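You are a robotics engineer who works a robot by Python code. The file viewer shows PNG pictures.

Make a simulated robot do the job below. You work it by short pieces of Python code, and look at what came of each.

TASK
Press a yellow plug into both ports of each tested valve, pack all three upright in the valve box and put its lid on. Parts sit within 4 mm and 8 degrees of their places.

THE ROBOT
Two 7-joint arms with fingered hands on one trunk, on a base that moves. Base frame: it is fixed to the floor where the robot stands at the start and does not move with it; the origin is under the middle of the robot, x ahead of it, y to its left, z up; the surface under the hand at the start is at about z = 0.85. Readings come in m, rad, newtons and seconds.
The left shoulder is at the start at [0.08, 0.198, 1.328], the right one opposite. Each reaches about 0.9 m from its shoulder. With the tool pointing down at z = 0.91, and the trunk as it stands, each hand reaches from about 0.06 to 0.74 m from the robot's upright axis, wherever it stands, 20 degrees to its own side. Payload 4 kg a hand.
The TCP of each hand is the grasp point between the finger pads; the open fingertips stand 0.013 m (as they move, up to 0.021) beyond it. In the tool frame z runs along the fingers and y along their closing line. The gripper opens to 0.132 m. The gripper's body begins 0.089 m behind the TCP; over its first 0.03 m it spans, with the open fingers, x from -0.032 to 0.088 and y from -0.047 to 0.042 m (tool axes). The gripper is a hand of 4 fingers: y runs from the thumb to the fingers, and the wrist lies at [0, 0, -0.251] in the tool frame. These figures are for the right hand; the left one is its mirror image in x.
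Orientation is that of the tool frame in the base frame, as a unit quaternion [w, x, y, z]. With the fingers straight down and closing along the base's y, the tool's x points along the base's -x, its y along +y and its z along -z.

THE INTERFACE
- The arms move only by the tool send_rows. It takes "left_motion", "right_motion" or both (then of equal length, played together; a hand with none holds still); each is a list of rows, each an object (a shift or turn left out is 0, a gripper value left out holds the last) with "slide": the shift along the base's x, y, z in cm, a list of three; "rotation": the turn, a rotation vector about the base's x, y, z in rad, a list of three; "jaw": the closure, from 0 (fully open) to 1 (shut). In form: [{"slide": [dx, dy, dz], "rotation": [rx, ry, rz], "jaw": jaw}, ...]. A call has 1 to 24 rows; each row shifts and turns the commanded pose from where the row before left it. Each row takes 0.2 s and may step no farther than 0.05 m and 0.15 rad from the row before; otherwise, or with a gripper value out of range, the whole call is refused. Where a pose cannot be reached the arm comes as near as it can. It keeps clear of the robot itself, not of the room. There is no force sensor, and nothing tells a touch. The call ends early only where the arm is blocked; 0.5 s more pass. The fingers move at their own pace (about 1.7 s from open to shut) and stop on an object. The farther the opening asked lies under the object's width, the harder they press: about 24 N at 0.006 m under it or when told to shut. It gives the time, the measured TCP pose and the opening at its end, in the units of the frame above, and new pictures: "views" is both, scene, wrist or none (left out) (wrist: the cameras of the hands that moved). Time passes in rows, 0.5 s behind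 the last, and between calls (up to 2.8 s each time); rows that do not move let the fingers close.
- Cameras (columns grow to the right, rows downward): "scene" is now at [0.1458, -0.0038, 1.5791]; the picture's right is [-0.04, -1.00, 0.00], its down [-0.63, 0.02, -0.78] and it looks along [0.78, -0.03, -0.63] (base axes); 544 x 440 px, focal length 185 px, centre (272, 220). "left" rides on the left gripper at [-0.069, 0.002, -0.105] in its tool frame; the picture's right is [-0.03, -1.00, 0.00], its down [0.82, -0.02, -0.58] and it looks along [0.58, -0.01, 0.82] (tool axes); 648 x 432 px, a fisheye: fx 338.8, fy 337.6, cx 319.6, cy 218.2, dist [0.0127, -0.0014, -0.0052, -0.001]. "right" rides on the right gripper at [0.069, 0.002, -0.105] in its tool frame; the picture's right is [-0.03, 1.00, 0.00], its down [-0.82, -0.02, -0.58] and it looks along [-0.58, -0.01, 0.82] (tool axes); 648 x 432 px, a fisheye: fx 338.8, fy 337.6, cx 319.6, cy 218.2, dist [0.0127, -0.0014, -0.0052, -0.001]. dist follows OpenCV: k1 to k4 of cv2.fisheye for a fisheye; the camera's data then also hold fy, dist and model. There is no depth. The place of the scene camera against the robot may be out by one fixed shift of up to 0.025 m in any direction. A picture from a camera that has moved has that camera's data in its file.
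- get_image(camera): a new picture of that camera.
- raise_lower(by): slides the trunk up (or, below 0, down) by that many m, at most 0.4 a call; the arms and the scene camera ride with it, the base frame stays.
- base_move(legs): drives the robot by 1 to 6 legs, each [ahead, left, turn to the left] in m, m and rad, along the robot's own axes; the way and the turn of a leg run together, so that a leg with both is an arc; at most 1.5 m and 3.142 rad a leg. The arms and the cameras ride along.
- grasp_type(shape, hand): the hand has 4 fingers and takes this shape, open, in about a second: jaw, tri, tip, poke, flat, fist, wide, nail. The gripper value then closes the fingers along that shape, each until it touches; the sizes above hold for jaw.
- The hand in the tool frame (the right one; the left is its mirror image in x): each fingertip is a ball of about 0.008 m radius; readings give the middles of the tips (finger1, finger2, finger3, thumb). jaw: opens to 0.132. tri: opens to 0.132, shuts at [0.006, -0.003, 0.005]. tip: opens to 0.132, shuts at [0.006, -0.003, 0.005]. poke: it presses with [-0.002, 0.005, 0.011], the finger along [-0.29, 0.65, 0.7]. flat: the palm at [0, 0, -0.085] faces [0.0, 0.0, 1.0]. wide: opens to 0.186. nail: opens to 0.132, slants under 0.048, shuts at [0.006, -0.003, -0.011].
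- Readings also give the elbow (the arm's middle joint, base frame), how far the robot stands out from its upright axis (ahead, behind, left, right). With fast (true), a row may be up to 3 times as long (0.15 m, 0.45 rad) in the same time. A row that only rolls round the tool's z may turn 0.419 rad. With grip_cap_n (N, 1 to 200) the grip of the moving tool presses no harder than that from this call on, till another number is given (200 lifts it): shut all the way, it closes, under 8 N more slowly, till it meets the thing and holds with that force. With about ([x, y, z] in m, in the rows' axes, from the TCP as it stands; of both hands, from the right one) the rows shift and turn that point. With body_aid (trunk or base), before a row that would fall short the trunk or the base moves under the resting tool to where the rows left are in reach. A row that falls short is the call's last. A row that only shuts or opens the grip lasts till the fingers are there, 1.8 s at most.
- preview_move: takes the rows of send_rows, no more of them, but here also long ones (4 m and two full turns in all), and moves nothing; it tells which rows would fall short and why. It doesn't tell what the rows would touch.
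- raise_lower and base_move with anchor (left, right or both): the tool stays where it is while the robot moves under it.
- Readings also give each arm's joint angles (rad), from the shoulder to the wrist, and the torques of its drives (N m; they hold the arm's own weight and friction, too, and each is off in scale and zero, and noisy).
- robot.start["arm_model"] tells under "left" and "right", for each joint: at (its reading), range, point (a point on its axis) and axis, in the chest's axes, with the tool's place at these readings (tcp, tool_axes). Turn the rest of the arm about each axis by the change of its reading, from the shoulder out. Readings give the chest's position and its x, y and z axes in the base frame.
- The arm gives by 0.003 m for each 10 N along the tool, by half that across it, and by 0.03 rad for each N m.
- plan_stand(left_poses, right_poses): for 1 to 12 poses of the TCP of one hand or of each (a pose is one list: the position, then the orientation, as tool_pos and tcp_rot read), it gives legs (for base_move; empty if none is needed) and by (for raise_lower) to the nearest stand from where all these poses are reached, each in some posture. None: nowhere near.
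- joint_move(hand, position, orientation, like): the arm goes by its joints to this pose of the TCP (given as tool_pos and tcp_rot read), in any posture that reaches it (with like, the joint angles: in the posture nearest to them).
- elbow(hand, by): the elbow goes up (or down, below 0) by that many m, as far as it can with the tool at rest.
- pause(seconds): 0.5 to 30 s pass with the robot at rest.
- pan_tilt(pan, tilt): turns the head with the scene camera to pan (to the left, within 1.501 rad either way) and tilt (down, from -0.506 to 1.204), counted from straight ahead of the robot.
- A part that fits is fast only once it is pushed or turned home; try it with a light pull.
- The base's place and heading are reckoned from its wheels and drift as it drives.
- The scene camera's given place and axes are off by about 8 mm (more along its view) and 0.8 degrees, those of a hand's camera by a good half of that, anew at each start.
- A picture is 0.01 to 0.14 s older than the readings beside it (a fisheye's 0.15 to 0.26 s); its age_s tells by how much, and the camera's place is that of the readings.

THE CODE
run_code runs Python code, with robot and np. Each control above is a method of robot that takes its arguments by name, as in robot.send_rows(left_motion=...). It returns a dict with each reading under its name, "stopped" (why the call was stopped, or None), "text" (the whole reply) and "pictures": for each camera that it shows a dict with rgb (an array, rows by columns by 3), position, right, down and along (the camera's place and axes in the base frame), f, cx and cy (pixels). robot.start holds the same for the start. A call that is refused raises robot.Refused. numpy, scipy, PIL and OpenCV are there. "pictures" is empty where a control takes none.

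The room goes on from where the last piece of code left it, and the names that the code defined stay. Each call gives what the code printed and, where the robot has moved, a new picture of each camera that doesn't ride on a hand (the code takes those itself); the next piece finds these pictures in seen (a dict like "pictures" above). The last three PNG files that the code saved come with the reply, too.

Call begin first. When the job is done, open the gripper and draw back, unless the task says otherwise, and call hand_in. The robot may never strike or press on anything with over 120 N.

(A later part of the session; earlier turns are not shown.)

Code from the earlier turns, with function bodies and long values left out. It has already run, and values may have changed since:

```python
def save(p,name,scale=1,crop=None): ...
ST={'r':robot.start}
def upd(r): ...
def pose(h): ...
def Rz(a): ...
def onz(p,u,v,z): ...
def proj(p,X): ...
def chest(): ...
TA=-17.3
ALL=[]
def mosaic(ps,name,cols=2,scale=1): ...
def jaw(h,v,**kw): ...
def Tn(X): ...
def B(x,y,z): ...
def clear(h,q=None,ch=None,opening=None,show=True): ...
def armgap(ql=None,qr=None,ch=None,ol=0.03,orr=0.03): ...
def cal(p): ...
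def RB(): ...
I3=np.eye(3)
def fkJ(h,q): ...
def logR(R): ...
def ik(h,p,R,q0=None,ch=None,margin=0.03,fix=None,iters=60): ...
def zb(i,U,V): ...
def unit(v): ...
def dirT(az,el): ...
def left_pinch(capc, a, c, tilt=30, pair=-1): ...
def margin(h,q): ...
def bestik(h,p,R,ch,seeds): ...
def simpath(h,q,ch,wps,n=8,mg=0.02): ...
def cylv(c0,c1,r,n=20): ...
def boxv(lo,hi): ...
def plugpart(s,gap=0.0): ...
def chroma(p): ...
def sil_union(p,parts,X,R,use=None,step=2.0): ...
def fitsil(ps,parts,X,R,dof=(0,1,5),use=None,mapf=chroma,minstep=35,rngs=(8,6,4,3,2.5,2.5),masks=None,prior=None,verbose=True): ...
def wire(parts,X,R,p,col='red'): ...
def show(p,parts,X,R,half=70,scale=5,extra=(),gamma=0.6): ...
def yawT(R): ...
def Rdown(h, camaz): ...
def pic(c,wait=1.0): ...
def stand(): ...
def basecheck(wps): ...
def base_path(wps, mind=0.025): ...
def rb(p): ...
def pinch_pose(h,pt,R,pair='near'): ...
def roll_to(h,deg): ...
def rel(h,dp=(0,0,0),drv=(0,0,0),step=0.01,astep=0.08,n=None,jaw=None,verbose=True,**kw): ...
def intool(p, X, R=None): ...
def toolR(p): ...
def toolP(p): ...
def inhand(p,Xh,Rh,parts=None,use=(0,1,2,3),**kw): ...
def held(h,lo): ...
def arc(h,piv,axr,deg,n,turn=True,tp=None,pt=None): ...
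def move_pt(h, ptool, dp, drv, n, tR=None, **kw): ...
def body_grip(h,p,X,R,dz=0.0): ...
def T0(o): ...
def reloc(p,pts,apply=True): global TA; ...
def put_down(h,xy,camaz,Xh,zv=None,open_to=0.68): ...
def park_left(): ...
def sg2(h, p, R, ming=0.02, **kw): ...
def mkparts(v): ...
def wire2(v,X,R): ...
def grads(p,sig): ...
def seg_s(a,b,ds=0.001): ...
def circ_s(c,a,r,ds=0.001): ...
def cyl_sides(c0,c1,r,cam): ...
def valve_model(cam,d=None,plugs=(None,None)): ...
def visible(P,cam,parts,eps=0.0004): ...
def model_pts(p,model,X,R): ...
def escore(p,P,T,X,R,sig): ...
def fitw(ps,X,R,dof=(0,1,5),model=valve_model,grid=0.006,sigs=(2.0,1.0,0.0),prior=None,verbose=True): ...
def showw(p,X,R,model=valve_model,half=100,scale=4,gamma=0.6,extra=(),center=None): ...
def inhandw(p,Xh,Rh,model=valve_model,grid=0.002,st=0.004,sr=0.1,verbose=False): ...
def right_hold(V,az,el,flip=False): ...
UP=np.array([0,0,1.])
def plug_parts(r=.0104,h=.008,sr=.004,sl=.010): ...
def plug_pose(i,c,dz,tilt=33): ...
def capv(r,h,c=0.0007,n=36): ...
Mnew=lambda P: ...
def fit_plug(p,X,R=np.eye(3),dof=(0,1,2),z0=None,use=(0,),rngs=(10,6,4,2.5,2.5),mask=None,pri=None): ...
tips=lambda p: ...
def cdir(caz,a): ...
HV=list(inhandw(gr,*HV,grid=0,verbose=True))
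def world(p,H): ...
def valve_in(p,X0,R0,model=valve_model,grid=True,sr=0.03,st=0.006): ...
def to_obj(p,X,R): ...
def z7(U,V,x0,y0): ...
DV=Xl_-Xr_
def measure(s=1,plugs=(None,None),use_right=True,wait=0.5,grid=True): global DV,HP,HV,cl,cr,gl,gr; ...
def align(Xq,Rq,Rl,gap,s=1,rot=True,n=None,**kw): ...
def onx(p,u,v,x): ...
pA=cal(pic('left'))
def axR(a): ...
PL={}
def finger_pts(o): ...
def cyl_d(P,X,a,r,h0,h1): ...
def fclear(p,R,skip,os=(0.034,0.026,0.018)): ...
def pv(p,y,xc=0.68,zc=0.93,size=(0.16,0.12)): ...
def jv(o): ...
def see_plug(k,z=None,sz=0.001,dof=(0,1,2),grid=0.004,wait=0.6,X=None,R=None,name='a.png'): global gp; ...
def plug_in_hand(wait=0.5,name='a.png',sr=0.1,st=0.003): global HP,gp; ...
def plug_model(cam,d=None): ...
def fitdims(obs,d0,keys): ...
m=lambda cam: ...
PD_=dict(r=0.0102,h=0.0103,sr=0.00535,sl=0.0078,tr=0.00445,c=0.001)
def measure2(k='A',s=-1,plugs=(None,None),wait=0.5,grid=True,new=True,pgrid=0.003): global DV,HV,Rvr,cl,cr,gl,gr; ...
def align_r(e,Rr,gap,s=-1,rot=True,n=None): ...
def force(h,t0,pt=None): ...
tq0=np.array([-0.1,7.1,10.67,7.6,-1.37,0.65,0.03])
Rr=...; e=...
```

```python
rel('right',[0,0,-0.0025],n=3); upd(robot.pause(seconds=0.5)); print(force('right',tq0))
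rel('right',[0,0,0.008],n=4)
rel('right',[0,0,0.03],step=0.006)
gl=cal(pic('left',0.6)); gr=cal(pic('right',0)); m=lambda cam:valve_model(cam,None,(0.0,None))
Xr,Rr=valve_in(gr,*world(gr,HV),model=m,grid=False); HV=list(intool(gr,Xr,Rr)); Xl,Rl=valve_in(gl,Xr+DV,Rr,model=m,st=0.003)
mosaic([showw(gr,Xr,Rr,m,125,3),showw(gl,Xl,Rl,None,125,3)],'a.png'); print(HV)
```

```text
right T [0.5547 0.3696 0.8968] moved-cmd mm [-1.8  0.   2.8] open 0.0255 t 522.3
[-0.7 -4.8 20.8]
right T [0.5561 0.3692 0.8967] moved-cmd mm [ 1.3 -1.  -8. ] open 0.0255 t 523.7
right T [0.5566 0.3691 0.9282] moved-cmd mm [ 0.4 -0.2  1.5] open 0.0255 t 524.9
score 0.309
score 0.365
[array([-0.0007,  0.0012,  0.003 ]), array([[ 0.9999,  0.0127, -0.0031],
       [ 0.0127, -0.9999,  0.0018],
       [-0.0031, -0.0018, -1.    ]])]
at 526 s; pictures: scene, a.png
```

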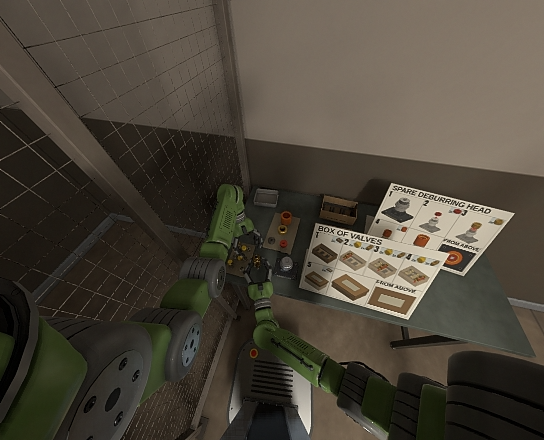

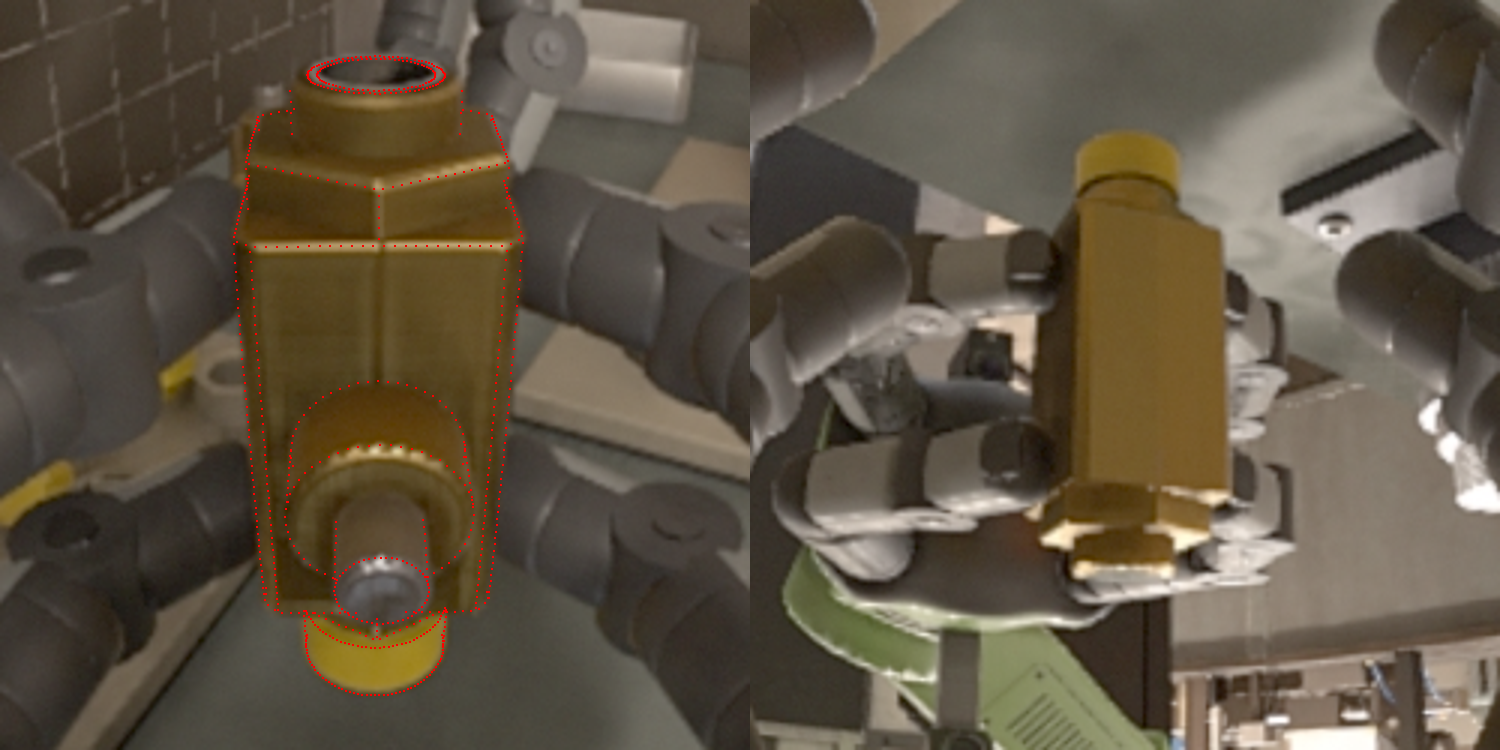

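```python
def ring_model(cam,h=0.01,ro=0.0092,ri=0.0062):
    E=[circ_s((0,0,0),(0,0,1),ro,0.0005),circ_s((0,0,0),(0,0,1),ri,0.0005),circ_s((0,0,-h),(0,0,1),ro,0.0005)]+cyl_sides((0,0,0),(0,0,-h),ro,cam)
    return np.vstack([e[0] for e in E]),np.vstack([e[1] for e in E]),[cylv((0,0,0),(0,0,-h),ro-0.0003,24)]
ims=[]
pp=[p for p in ALL if p['cam']=='left'][-30:]
gside=cal([p for p in ALL if p['cam']=='left' and abs(p['r']['t']-483)<1.5][-1])
for h in (0.008,0.010,0.012):
    X,R=fitw([gside],B(0.585,0.487,0.857+h),I3,dof=(0,1,2),model=lambda c:ring_model(c,h),grid=0.004); print(h,Tn(X)); ims.append(showw(gside,X,R,lambda c:ring_model(c,h),55,4))
mosaic(ims,'a.png',3)
del PL['A']
for k in '4310S':
    X,R=PL[k]; dof=(0,1) if k in '410' else range(6); z={'3':0.868,'S':0.867}.get(k,0.870); X=onz(pA,*proj(pA,X)[0],z)
    X,R=fitw([pA],X,R,dof=dof,model=plug_model,grid=0,sigs=(1.0,0.0,0.0),prior=lambda X,R,z=z:0.01*((X[2]-z)/0.001)**2,verbose=False)
    PL[k]=(X,R); ax=Rz(-TA)@R[:,2]; print(k,Tn(X),'axis az',np.degrees(np.arctan2(ax[1],ax[0])).round(1),'el',np.degrees(np.arcsin(ax[2])).round(1))
for U,V in [(517,90),(700,84),(529,263),(697,262),(543,408),(691,407)]: print(Tn(onz(pA,U/2-.25,V/2-.25,0.867)))
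```

```text
score 0.406
0.008 [0.5825 0.4876 0.8689]
score 0.384
0.01 [0.5826 0.4881 0.8682]
score 0.365
0.012 [0.5826 0.4879 0.8685]
4 [0.5506 0.4958 0.87  ] axis az 0.0 el 90.0
3 [0.5815 0.4614 0.8683] axis az 135.9 el 36.2
1 [0.6334 0.4607 0.87  ] axis az 0.0 el 90.0
0 [0.6495 0.4983 0.87  ] axis az 0.0 el 90.0
S [0.6234 0.5091 0.8672] axis az 116.7 el -2.7
[0.5353 0.4383 0.867 ]
[0.5337 0.4861 0.867 ]
[0.5855 0.4393 0.867 ]
[0.5848 0.4876 0.867 ]
[0.6355 0.4406 0.867 ]
[0.6344 0.4885 0.867 ]
at 526 s; pictures: a.png
```

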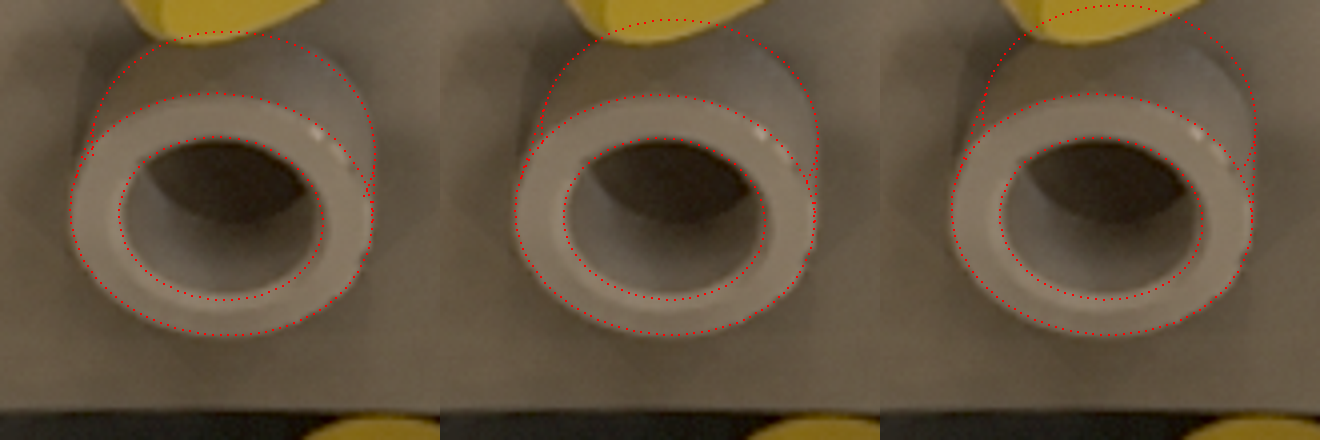

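```python
RINGS=[(0.5353,0.4383),(0.5337,0.4861),(0.5855,0.4393),(0.5848,0.4876),(0.6355,0.4406),(0.6344,0.4885)]
for k in '410': PL[k]=(onz(pA,*proj(pA,PL[k][0])[0],0.8712),PL[k][1])
def fclear(p,R,skip,os=((0.032,0.032),(0.024,0.022),(0.017,0.004)),n=4):
    out={}
    for on,of in os:
        P1,r=finger_pts(on); P2,_=finger_pts(of); P=np.where(P1[:,:1]<0,P1,P2); P=P@R.T+p; T=Tn(P); D={}
        for k,(X,Rk) in PL.items():
            if k in skip: continue
            D['p'+k]=np.minimum(cyl_d(P,X,Rk[:,2],0.0102,-0.0052,0.0052),cyl_d(P,X,Rk[:,2],0.0055,-0.0132,0))-r
        D['ring']=np.min([cyl_d(P,B(x,y,0.857),UP,0.0092,0,0.0095) for x,y in RINGS],axis=0)-r
        q=np.abs(T-[0.585,0.461,0.855])-[0.08,0.049,0.003]; D['board']=np.linalg.norm(np.maximum(q,0),axis=1)-r
        D['fence']=0.59-T[:,1]-r; D['table']=T[:,2]-0.852-r
        for k,d in D.items(): out[k]=min(out.get(k,9),d.min())
    return {k:round(float(v)*1000,1) for k,v in sorted(out.items(),key=lambda kv:kv[1])[:n]}
def scan(k,cs,tilts,dz=0.0015,top=6):
    res=[]; ql=np.array([0.0,0.1,0.2,1.5,2.3,2.2,0.0])
    for c in cs:
        for tilt in tilts:
            p,R=left_pinch(PL[k][0]+[0,0,dz],UP,dirT(c,0),tilt); f=fclear(p,R,k,n=9); f.pop('board');f.pop('table'); m=min(f.values())
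            if m<1: continue
            ql[6]=np.clip(np.radians(c-150),-2.8,2.8); q,e=ik('left',p,R,ql,margin=0.08)
            if e>3e-4: continue
            fe=clear('left',q,opening=0.032,show=False)['fence'][0]
            if fe>0.01: res.append((m,c,tilt,dict(list(f.items())[:3]),fe,q.round(2)))
    for r in sorted(res,key=lambda r:-r[0])[:top]: print(k,*r)
for k in '410': scan(k,range(0,320,10),(15,25))
```

```text
4 7.7 200 15 {'ring': 7.7, 'p3': 9.3, 'pS': 23.2} 0.034 [ 0.08 -0.13  0.15  1.77  2.52  1.86  1.1 ]
4 7.7 200 25 {'ring': 7.7, 'p3': 9.8, 'pS': 27.6} 0.037 [ 0.06 -0.23  0.1   1.89  2.61  1.58  1.25]
4 6.7 210 25 {'p3': 6.7, 'ring': 9.7, 'pS': 25.0} 0.038 [ 0.   -0.22  0.11  1.87  2.5   1.61  1.46]
4 6.3 210 15 {'p3': 6.3, 'ring': 8.0, 'pS': 20.5} 0.033 [ 0.05 -0.12  0.15  1.76  2.46  1.88  1.29]
4 5.7 20 15 {'p3': 5.7, 'ring': 7.7, 'fence': 34.7} 0.018 [ 0.11  0.11  0.26  1.34  2.1   2.61 -2.54]
4 5.5 10 15 {'ring': 5.5, 'p3': 9.4, 'fence': 34.5} 0.026 [ 0.09  0.11  0.27  1.34  2.05  2.61 -2.71]
1 6.0 110 15 {'p3': 6.0, 'ring': 8.0, 'p0': 9.7} 0.023 [ 0.08  0.25  0.1   1.37  2.7   2.07 -0.55]
1 5.5 80 15 {'p3': 5.5, 'ring': 6.6, 'p0': 22.3} 0.021 [ 0.08  0.33  0.11  1.24  2.6   2.21 -1.14]
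1 4.9 120 15 {'p0': 4.9, 'ring': 5.7, 'p3': 9.6} 0.027 [ 0.08  0.22  0.1   1.4   2.72  2.02 -0.35]
1 4.3 70 15 {'ring': 4.3, 'p3': 9.5, 'pS': 21.7} 0.023 [ 0.07  0.35  0.11  1.2   2.56  2.26 -1.34]
1 4.1 300 25 {'p0': 4.1, 'ring': 5.7, 'pS': 6.3} 0.079 [-0.2   0.43  0.1   1.05  1.94  2.28  2.84]
1 4.0 100 15 {'p3': 4.0, 'ring': 9.9, 'p0': 14.2} 0.021 [ 0.08  0.27  0.1   1.33  2.68  2.12 -0.75]
0 3.5 10 25 {'ring': 3.5, 'p1': 4.8, 'pS': 4.9} 0.016 [ 0.05  0.92 -0.15  0.52  2.38  2.16 -2.34]
0 3.0 190 15 {'p1': 3.0, 'ring': 3.5, 'pS': 5.2} 0.033 [0.05 0.19 0.09 1.46 2.59 1.78 0.99]
0 2.5 200 15 {'pS': 2.5, 'ring': 5.6, 'p1': 8.1} 0.031 [0.03 0.2  0.09 1.46 2.54 1.78 1.18]
0 2.5 200 25 {'pS': 2.5, 'ring': 5.6, 'p1': 6.1} 0.034 [0.01 0.07 0.07 1.6  2.6  1.56 1.3 ]
0 1.5 0 25 {'ring': 1.5, 'p1': 2.3, 'pS': 4.3} 0.032 [ 0.02  0.9  -0.13  0.55  2.31  2.17 -2.49]
0 1.5 190 25 {'p1': 1.5, 'ring': 3.5, 'pS': 5.2} 0.035 [0.05 0.07 0.07 1.6  2.7  1.55 1.09]
at 526 s; pictures: none, as the robot has not moved
```

```python
r=sg2('left',*left_pinch(B(0.62,0.45,0.96),UP,dirT(60,0),10),step=0.02,ming=0.012)
jaw('left',jv(0.032),grip_cap_n=5)
if r is not None: r=sg2('left',*left_pinch(B(0.61,0.46,0.97),UP,dirT(140,0),5),step=0.02,ming=0.012)
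rel('right',[0,0,-0.026],step=0.006); rel('right',[0,0,-0.005],n=4); print(force('right',tq0))
if r is not None: r=sg2('left',*left_pinch(B(0.57,0.49,0.94),UP,dirT(200,0),20),step=0.02,ming=0.012)
if r is not None: r=sg2('left',*left_pinch(PL['4'][0]+[0,0,0.03],UP,dirT(200,0),20),step=0.01,ming=0.012)
print(armgap())
d=see_plug('4',0.8712)
```

```text
left at [0.7127 0.235  0.966 ] err mm [ 0.1854  0.7545 -2.0497] ang 0.33 open 0.06 t 526.6
left {'fence': (0.055, 'cam')}
left jaw 0.7575757575757576 open 0.03 [[-0.0177, 0.0233, 0.0052], [0.0177, 0.0231, 0.0051], [0.0182, -0.0225, 0.0043], [-0.0185, -0.0234, 0.0058]]
left at [0.7287 0.2427 0.9779] err mm [ 0.8953 -0.739   1.3502] ang 0.11 open 0.0307 t 531.0
left {'fence': (0.069, 'cam')}
right T [0.5556 0.3705 0.9023] moved-cmd mm [-0.6  1.6  0.5] open 0.0253 t 532.5
right T [0.5559 0.3694 0.8968] moved-cmd mm [-0.1 -1.1 -0.5] open 0.0253 t 533.4
[-1.  -1.2  0.6]
left at [0.7034 0.298  0.9524] err mm [-1.0088 -1.4736  1.5452] ang 0.3 open 0.0307 t 535.7
left {'fence': (0.042, 'finger')}
left at [0.6877 0.3112 0.9102] err mm [ 0.3412  0.5071 -1.8548] ang 0.26 open 0.0307 t 537.6
left {'fence': (0.035, 'finger')}
(0.041, 'finger', 'finger')
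score 0.391
4 T [0.5495 0.4957 0.8724] plug-tip mm: camside 1.2 closing -0.1 up -27.5 in tool [-28.5  -0.1  30.4] axis [0. 0. 1.]
at 538 s; pictures: scene, a.png
```

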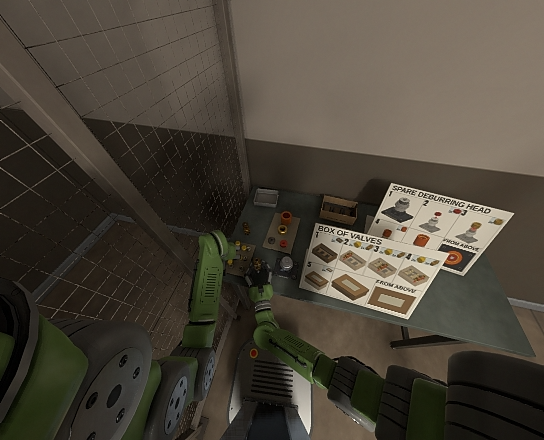

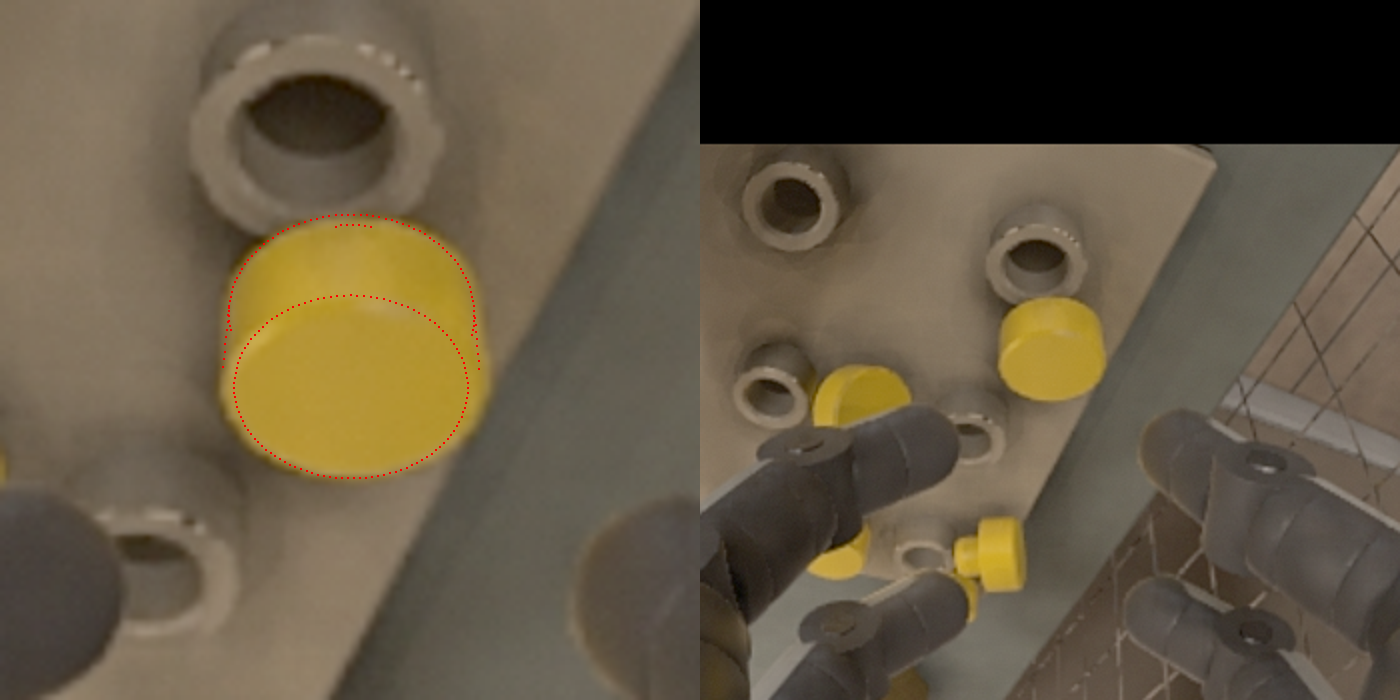

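```python
def plug_model(cam,d=None):
    d=d or PD_; r,h,sr,sl=d['r'],d['h'],d['sr'],d['sl']; c=d.get('c',0.001); tr=d.get('tr',sr-0.0012); cl_=d.get('cl',0.0022)
    E=[circ_s((0,0,-h/2),(0,0,1),r,0.0005),circ_s((0,0,-h/2-sl),(0,0,1),tr,0.0005)]
    # top chamfer: use whichever of its two edges is the outline (or the inner one where both are inside)
    Pi,Ti=circ_s((0,0,h/2),(0,0,1),r-c,0.0005)[:2]; Po,To=circ_s((0,0,h/2-c),(0,0,1),r,0.0005)[:2]; cam=np.array(cam)
    def face(P,nr,nz):
        u=P*[1,1,0]; u/=np.linalg.norm(u,axis=1,keepdims=True); return ((u*nr+[0,0,nz])*(cam-P)).sum(1)>0
    ki=(face(Pi,0,1)!=face(Pi,1,1))|(face(Pi,0,1)&face(Pi,1,0)); ko=face(Po,1,1)!=face(Po,1,0)
    E+=[(Pi[ki],Ti[ki]),(Po[ko],To[ko])]
    for q in cyl_sides((0,0,h/2-c),(0,0,-h/2),r,cam)+cyl_sides((0,0,-h/2),(0,0,-h/2-sl+cl_),sr,cam): E+=[q,q]
    return np.vstack([e[0] for e in E]),np.vstack([e[1] for e in E]),[capv(r,h,c),cylv((0,0,0),(0,0,-h/2-sl),tr-0.0002,16)]
X,R=PL['4']; ims=[]
for dof,pw in (((0,1,2),0.0),(range(5),0.0)):
    X2,R2=fitw([gp],X,I3,dof=dof,model=plug_model,grid=0,sigs=(1.0,0.0,0.0)); print(Tn(X2),(Rz(-TA)@R2[:,2]).round(3)); ims.append(showw(gp,X2,R2,plug_model,45,7))
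mosaic(ims,'a.png')
```

```text
score 0.431
[0.5484 0.4955 0.8737] [0. 0. 1.]
score 0.432
[0.5483 0.4954 0.8739] [ 0.018 -0.003  1.   ]
at 538 s; pictures: a.png
```

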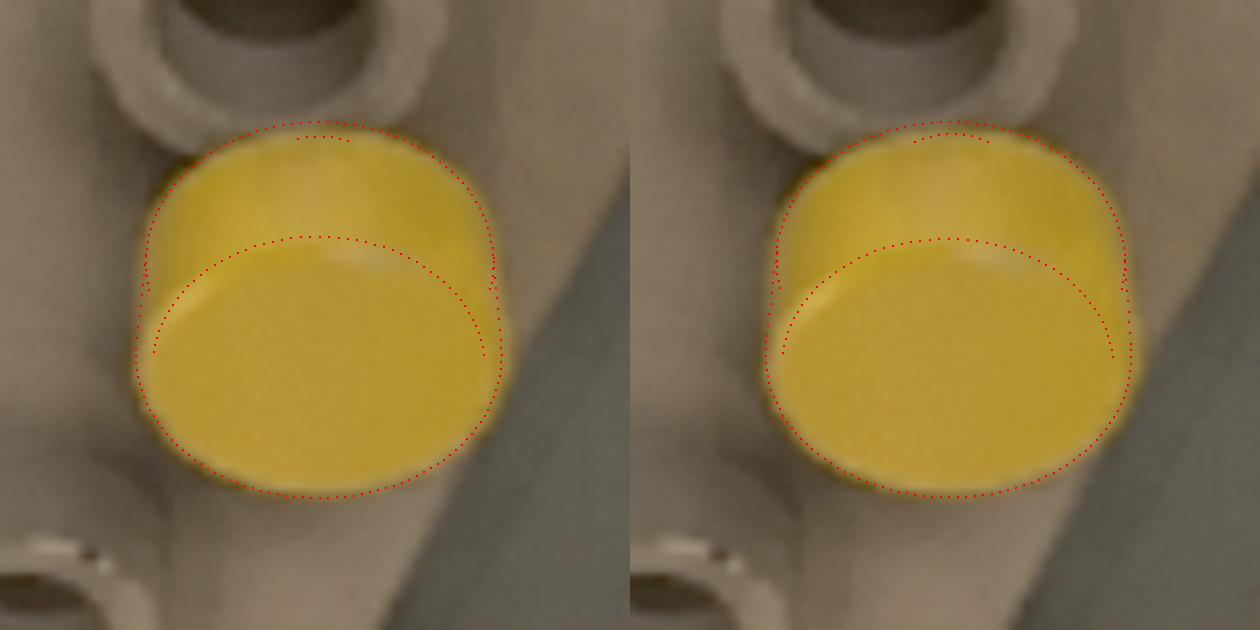

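```python
PD_['r']=0.0103
ZU=0.8722
d=see_plug('4',ZU,wait=0,grid=0.002)
rel('left',d+[0,0,0.012],step=0.006)
d=see_plug('4',ZU,grid=0.002,name='b.png')
rel('left',d+[0,0,0.001],step=0.004)
d=see_plug('4',ZU,grid=0.002)
```

```text
score 0.427
4 T [0.5493 0.4958 0.8725] plug-tip mm: camside 1.3 closing -0.2 up -27.4 in tool [-28.5  -0.2  30.3] axis [0. 0. 1.]
left T [0.5626 0.5026 0.8956] moved-cmd mm [-0.4  1.5  0.8] open 0.0307 t 539.2
score 0.408
4 T [0.5492 0.496  0.8717] plug-tip mm: camside -0.1 closing 0.0 up -11.9 in tool [-22.    0.   16.3] axis [0. 0. 1.]
left T [0.564  0.5007 0.8842] moved-cmd mm [ 0.8 -2.1 -0.6] open 0.0307 t 540.7
score 0.401
4 T [0.5493 0.4958 0.8718] plug-tip mm: camside -0.2 closing -0.6 up -0.8 in tool [-18.1  -0.6   5.8] axis [0. 0. 1.]
at 541 s; pictures: scene, b.png, a.png
```

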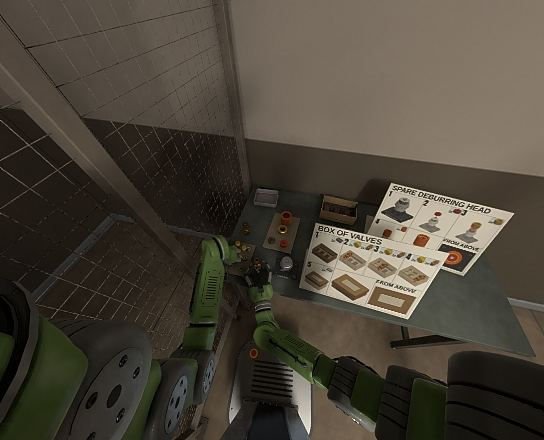

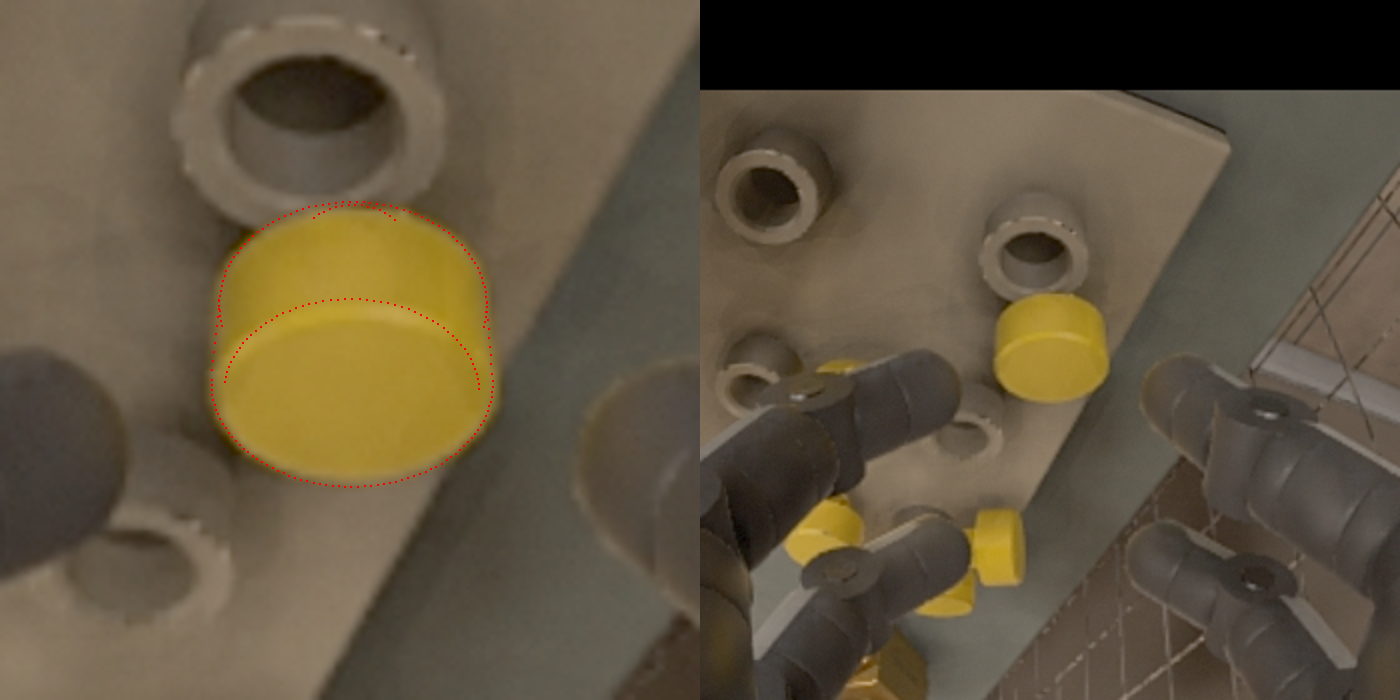

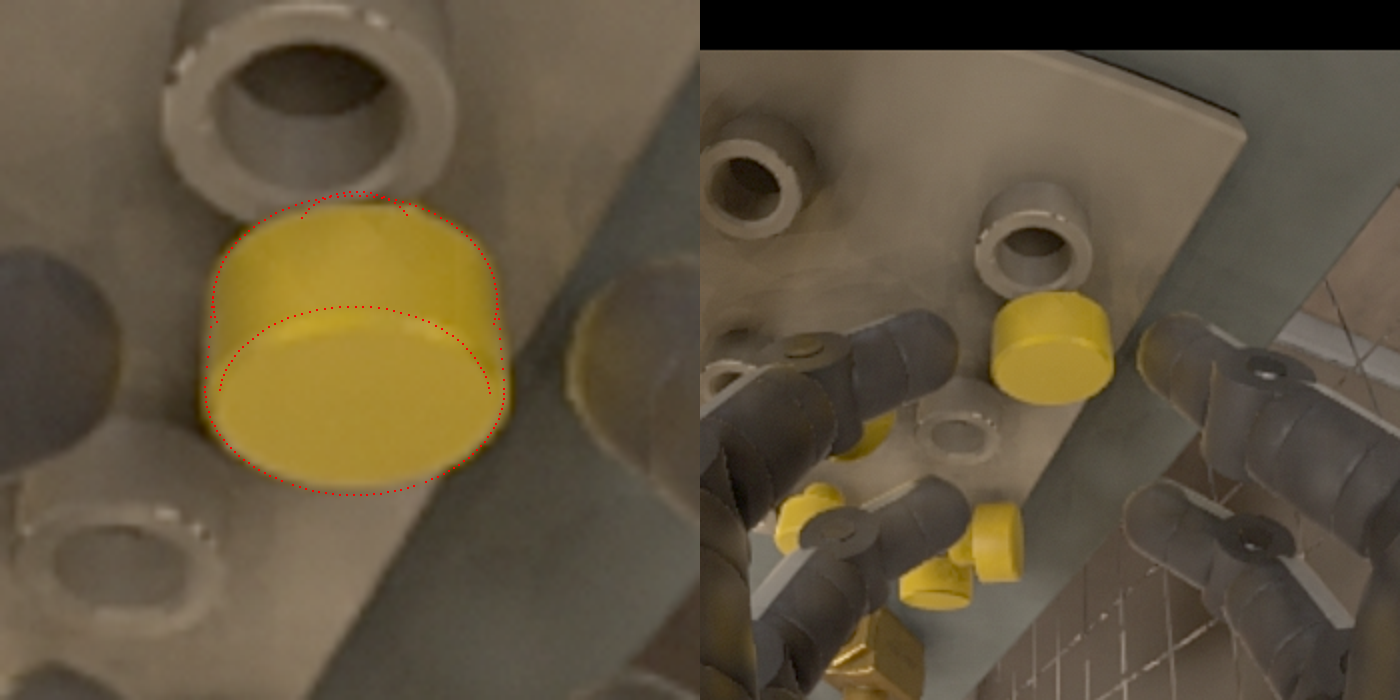

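```python
d=see_plug('4',ZU,grid=0,dof=range(5),wait=0,name='b.png')
rel('left',toolR(gp)[:,1]*(-0.0006),n=1)
jaw('left',jv(0.0165),grip_cap_n=6); upd(robot.pause(seconds=1.0))
HP=list(intool(gp,*PL['4'])); HP[0][1]=0
X,R=plug_in_hand(name='c.png')
rel('left',[0,0,0.006],n=3)
rel('left',[0,0,0.018],n=3)
X,R=plug_in_hand()
```

```text
score 0.407
4 T [0.5491 0.4958 0.8719] plug-tip mm: camside 0.0 closing -0.6 up -0.7 in tool [-18.3  -0.6   5.6] axis [0.011 0.021 1.   ]
left T [0.565  0.5008 0.8833] moved-cmd mm [ 1.1 -1.  -0.9] open 0.0307 t 541.6
left jaw 0.875 open 0.0161 [[-0.0182, 0.0158, 0.0045], [0.0177, 0.0093, 0.0026], [0.0173, -0.0095, 0.0034], [-0.0188, -0.0161, 0.0048]]
score 0.413
in hand [-18.3   0.2   6.6] [ 0.35   0.009 -0.937] world axis [ 0.013 -0.007  1.   ] T [0.5496 0.4956 0.8711] tips [[-0.0184, 0.0183, 0.0064], [-0.0188, -0.0161, 0.0049]] open 0.0169
left T [0.5634 0.5025 0.8918] moved-cmd mm [-1.1  2.   2.5] open 0.0161 t 545.4
left T [0.5629 0.5012 0.9078] moved-cmd mm [-0.9 -1.1 -2. ] open 0.016 t 546.5
score 0.41
in hand [-19.6   0.3   4.7] [ 0.376  0.004 -0.927] world axis [0.038 0.005 0.999] T [0.5471 0.4952 0.8969] tips [[-0.0178, 0.0168, 0.0051], [-0.0188, -0.0161, 0.0049]] open 0.0168
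at 547 s; pictures: scene, b.png, c.png, a.png
```

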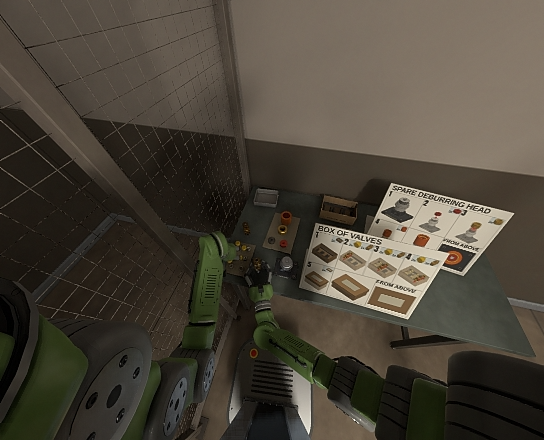

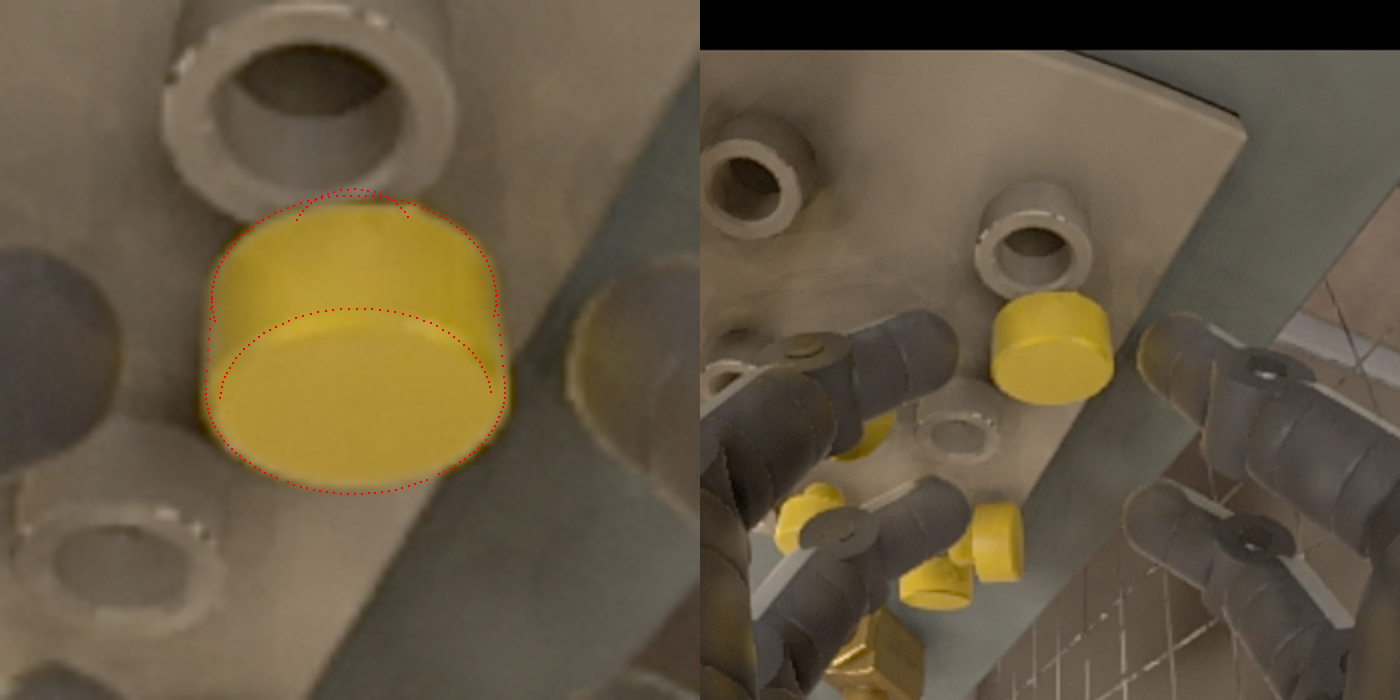

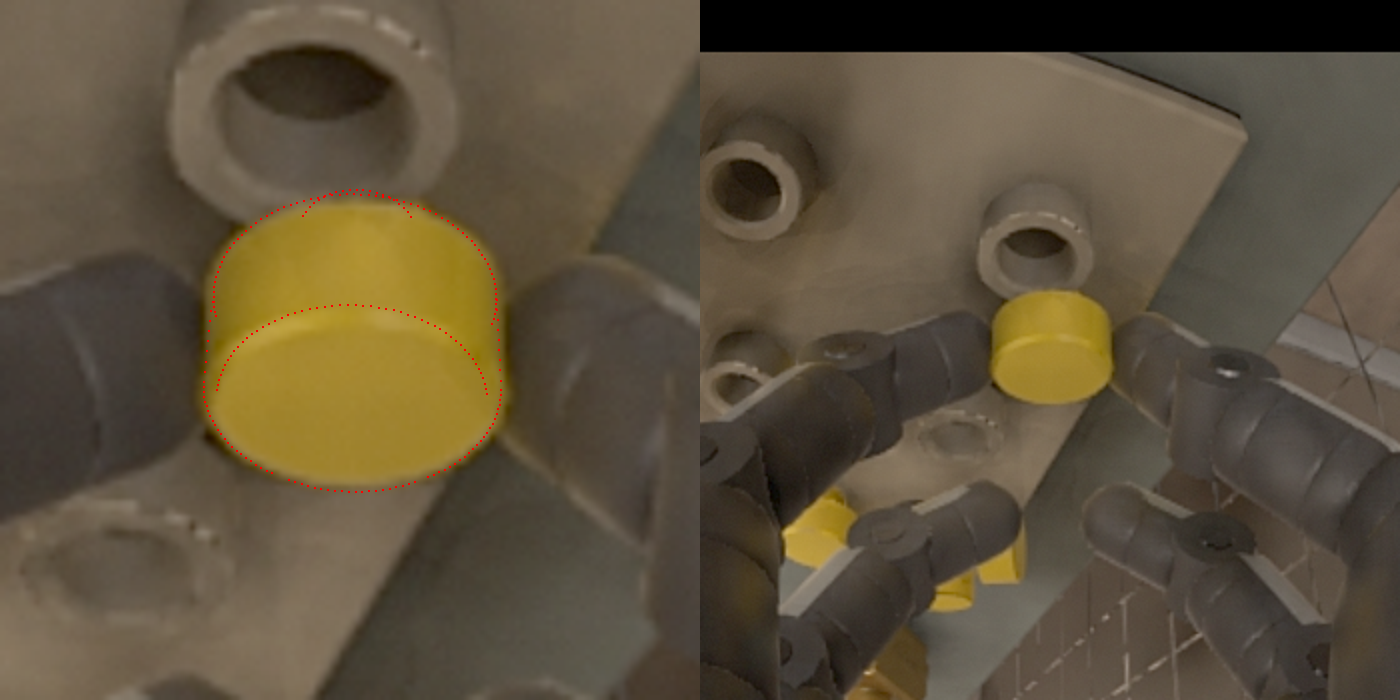

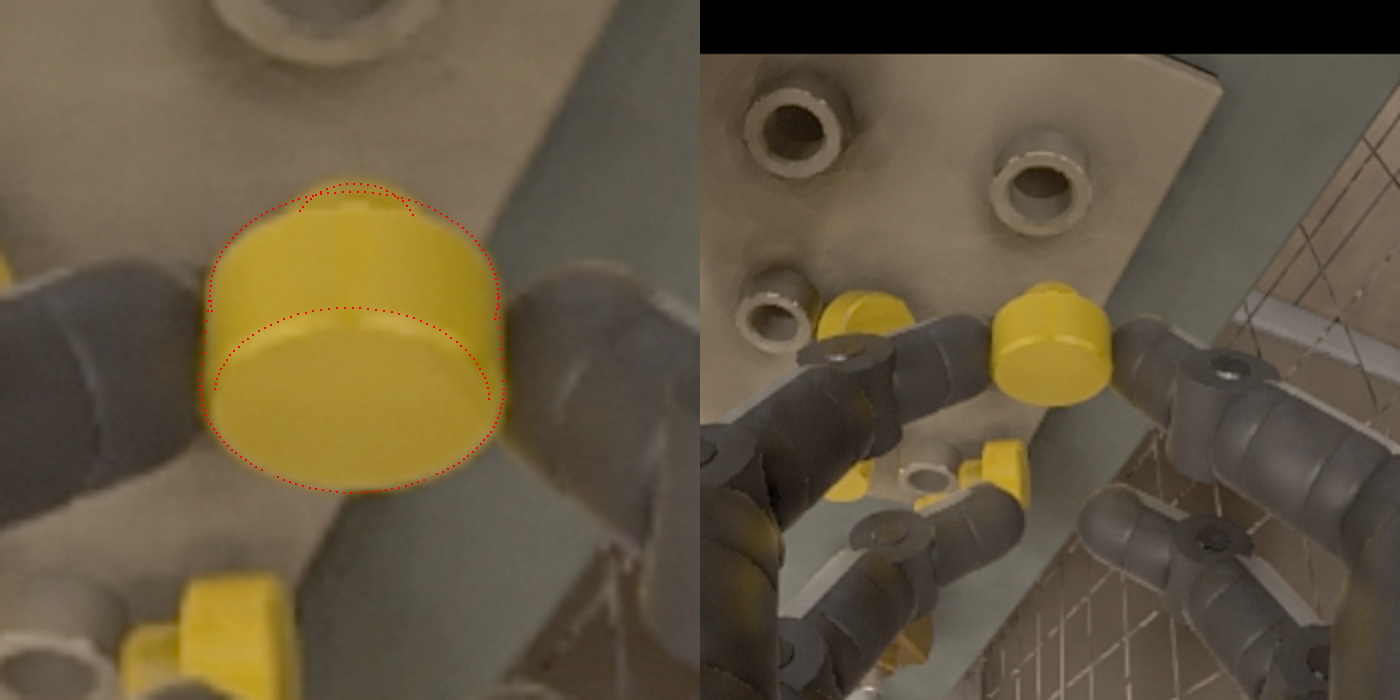

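```python
del PL['4']
def port_pos(s=1):
    p,R=pose('right'); return p+R@(HV[0]+HV[1]@[s*0.037,0,0])+DV
DV=np.array([0.0057,0,0.0])
P=port_pos(); print(Tn(P))
r=sg2('left',*left_pinch(B(0.56,0.47,0.955),UP,dirT(160,0),20),step=0.012,astep=0.1,ming=0.012); held('left',0.014)
if r is not None: r=sg2('left',*left_pinch(B(0.56,0.43,0.965),UP,dirT(118,0),20),step=0.012,astep=0.1,ming=0.012)
if r is not None: r=sg2('left',*left_pinch(P+[0,0,0.026],UP,dirT(115,0),20),step=0.01,astep=0.1,ming=0.008)
print(armgap(),ST['r']['left_joint angles'])
Xq,Rq,Rl=measure(1,(0.0,None))
save(gl,'b.png',2);save(gr,'c.png',2)
```

```text
[0.5641 0.3713 0.9332]
left at [0.6865 0.2739 0.9667] err mm [0.7431 0.432  0.8452] ang 0.2 open 0.0159 t 549.1
left {'fence': (0.021, 'wrist')}
left at [0.6649 0.2294 0.9749] err mm [ 0.4177 -0.2034 -0.9548] ang 0.15 open 0.0166 t 551.1
left {'fence': (0.039, 'wrist')}
left at [0.6477 0.1729 0.971 ] err mm [-2.3134  0.6984  0.9253] ang 0.22 open 0.0166 t 552.8
left {'head': (0.058, 'finger')}
(0.031, 'finger', 'finger') [-0.061, -0.119, 0.354, 1.798, 2.567, 2.412, -0.44]
score 0.315
score 0.28
score 0.27
DV [4.7 0.8 0.5] valve in hand [-0.6  1.1  3.1] plug in hand [-20.1   0.4   4. ] [ 0.406  0.057 -0.912] | tip-port [10.85  1.94 -1.61] axis [ 0.997 -0.054  0.061] open 0.0166
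at 553 s; pictures: scene, a.png, b.png, c.png
```

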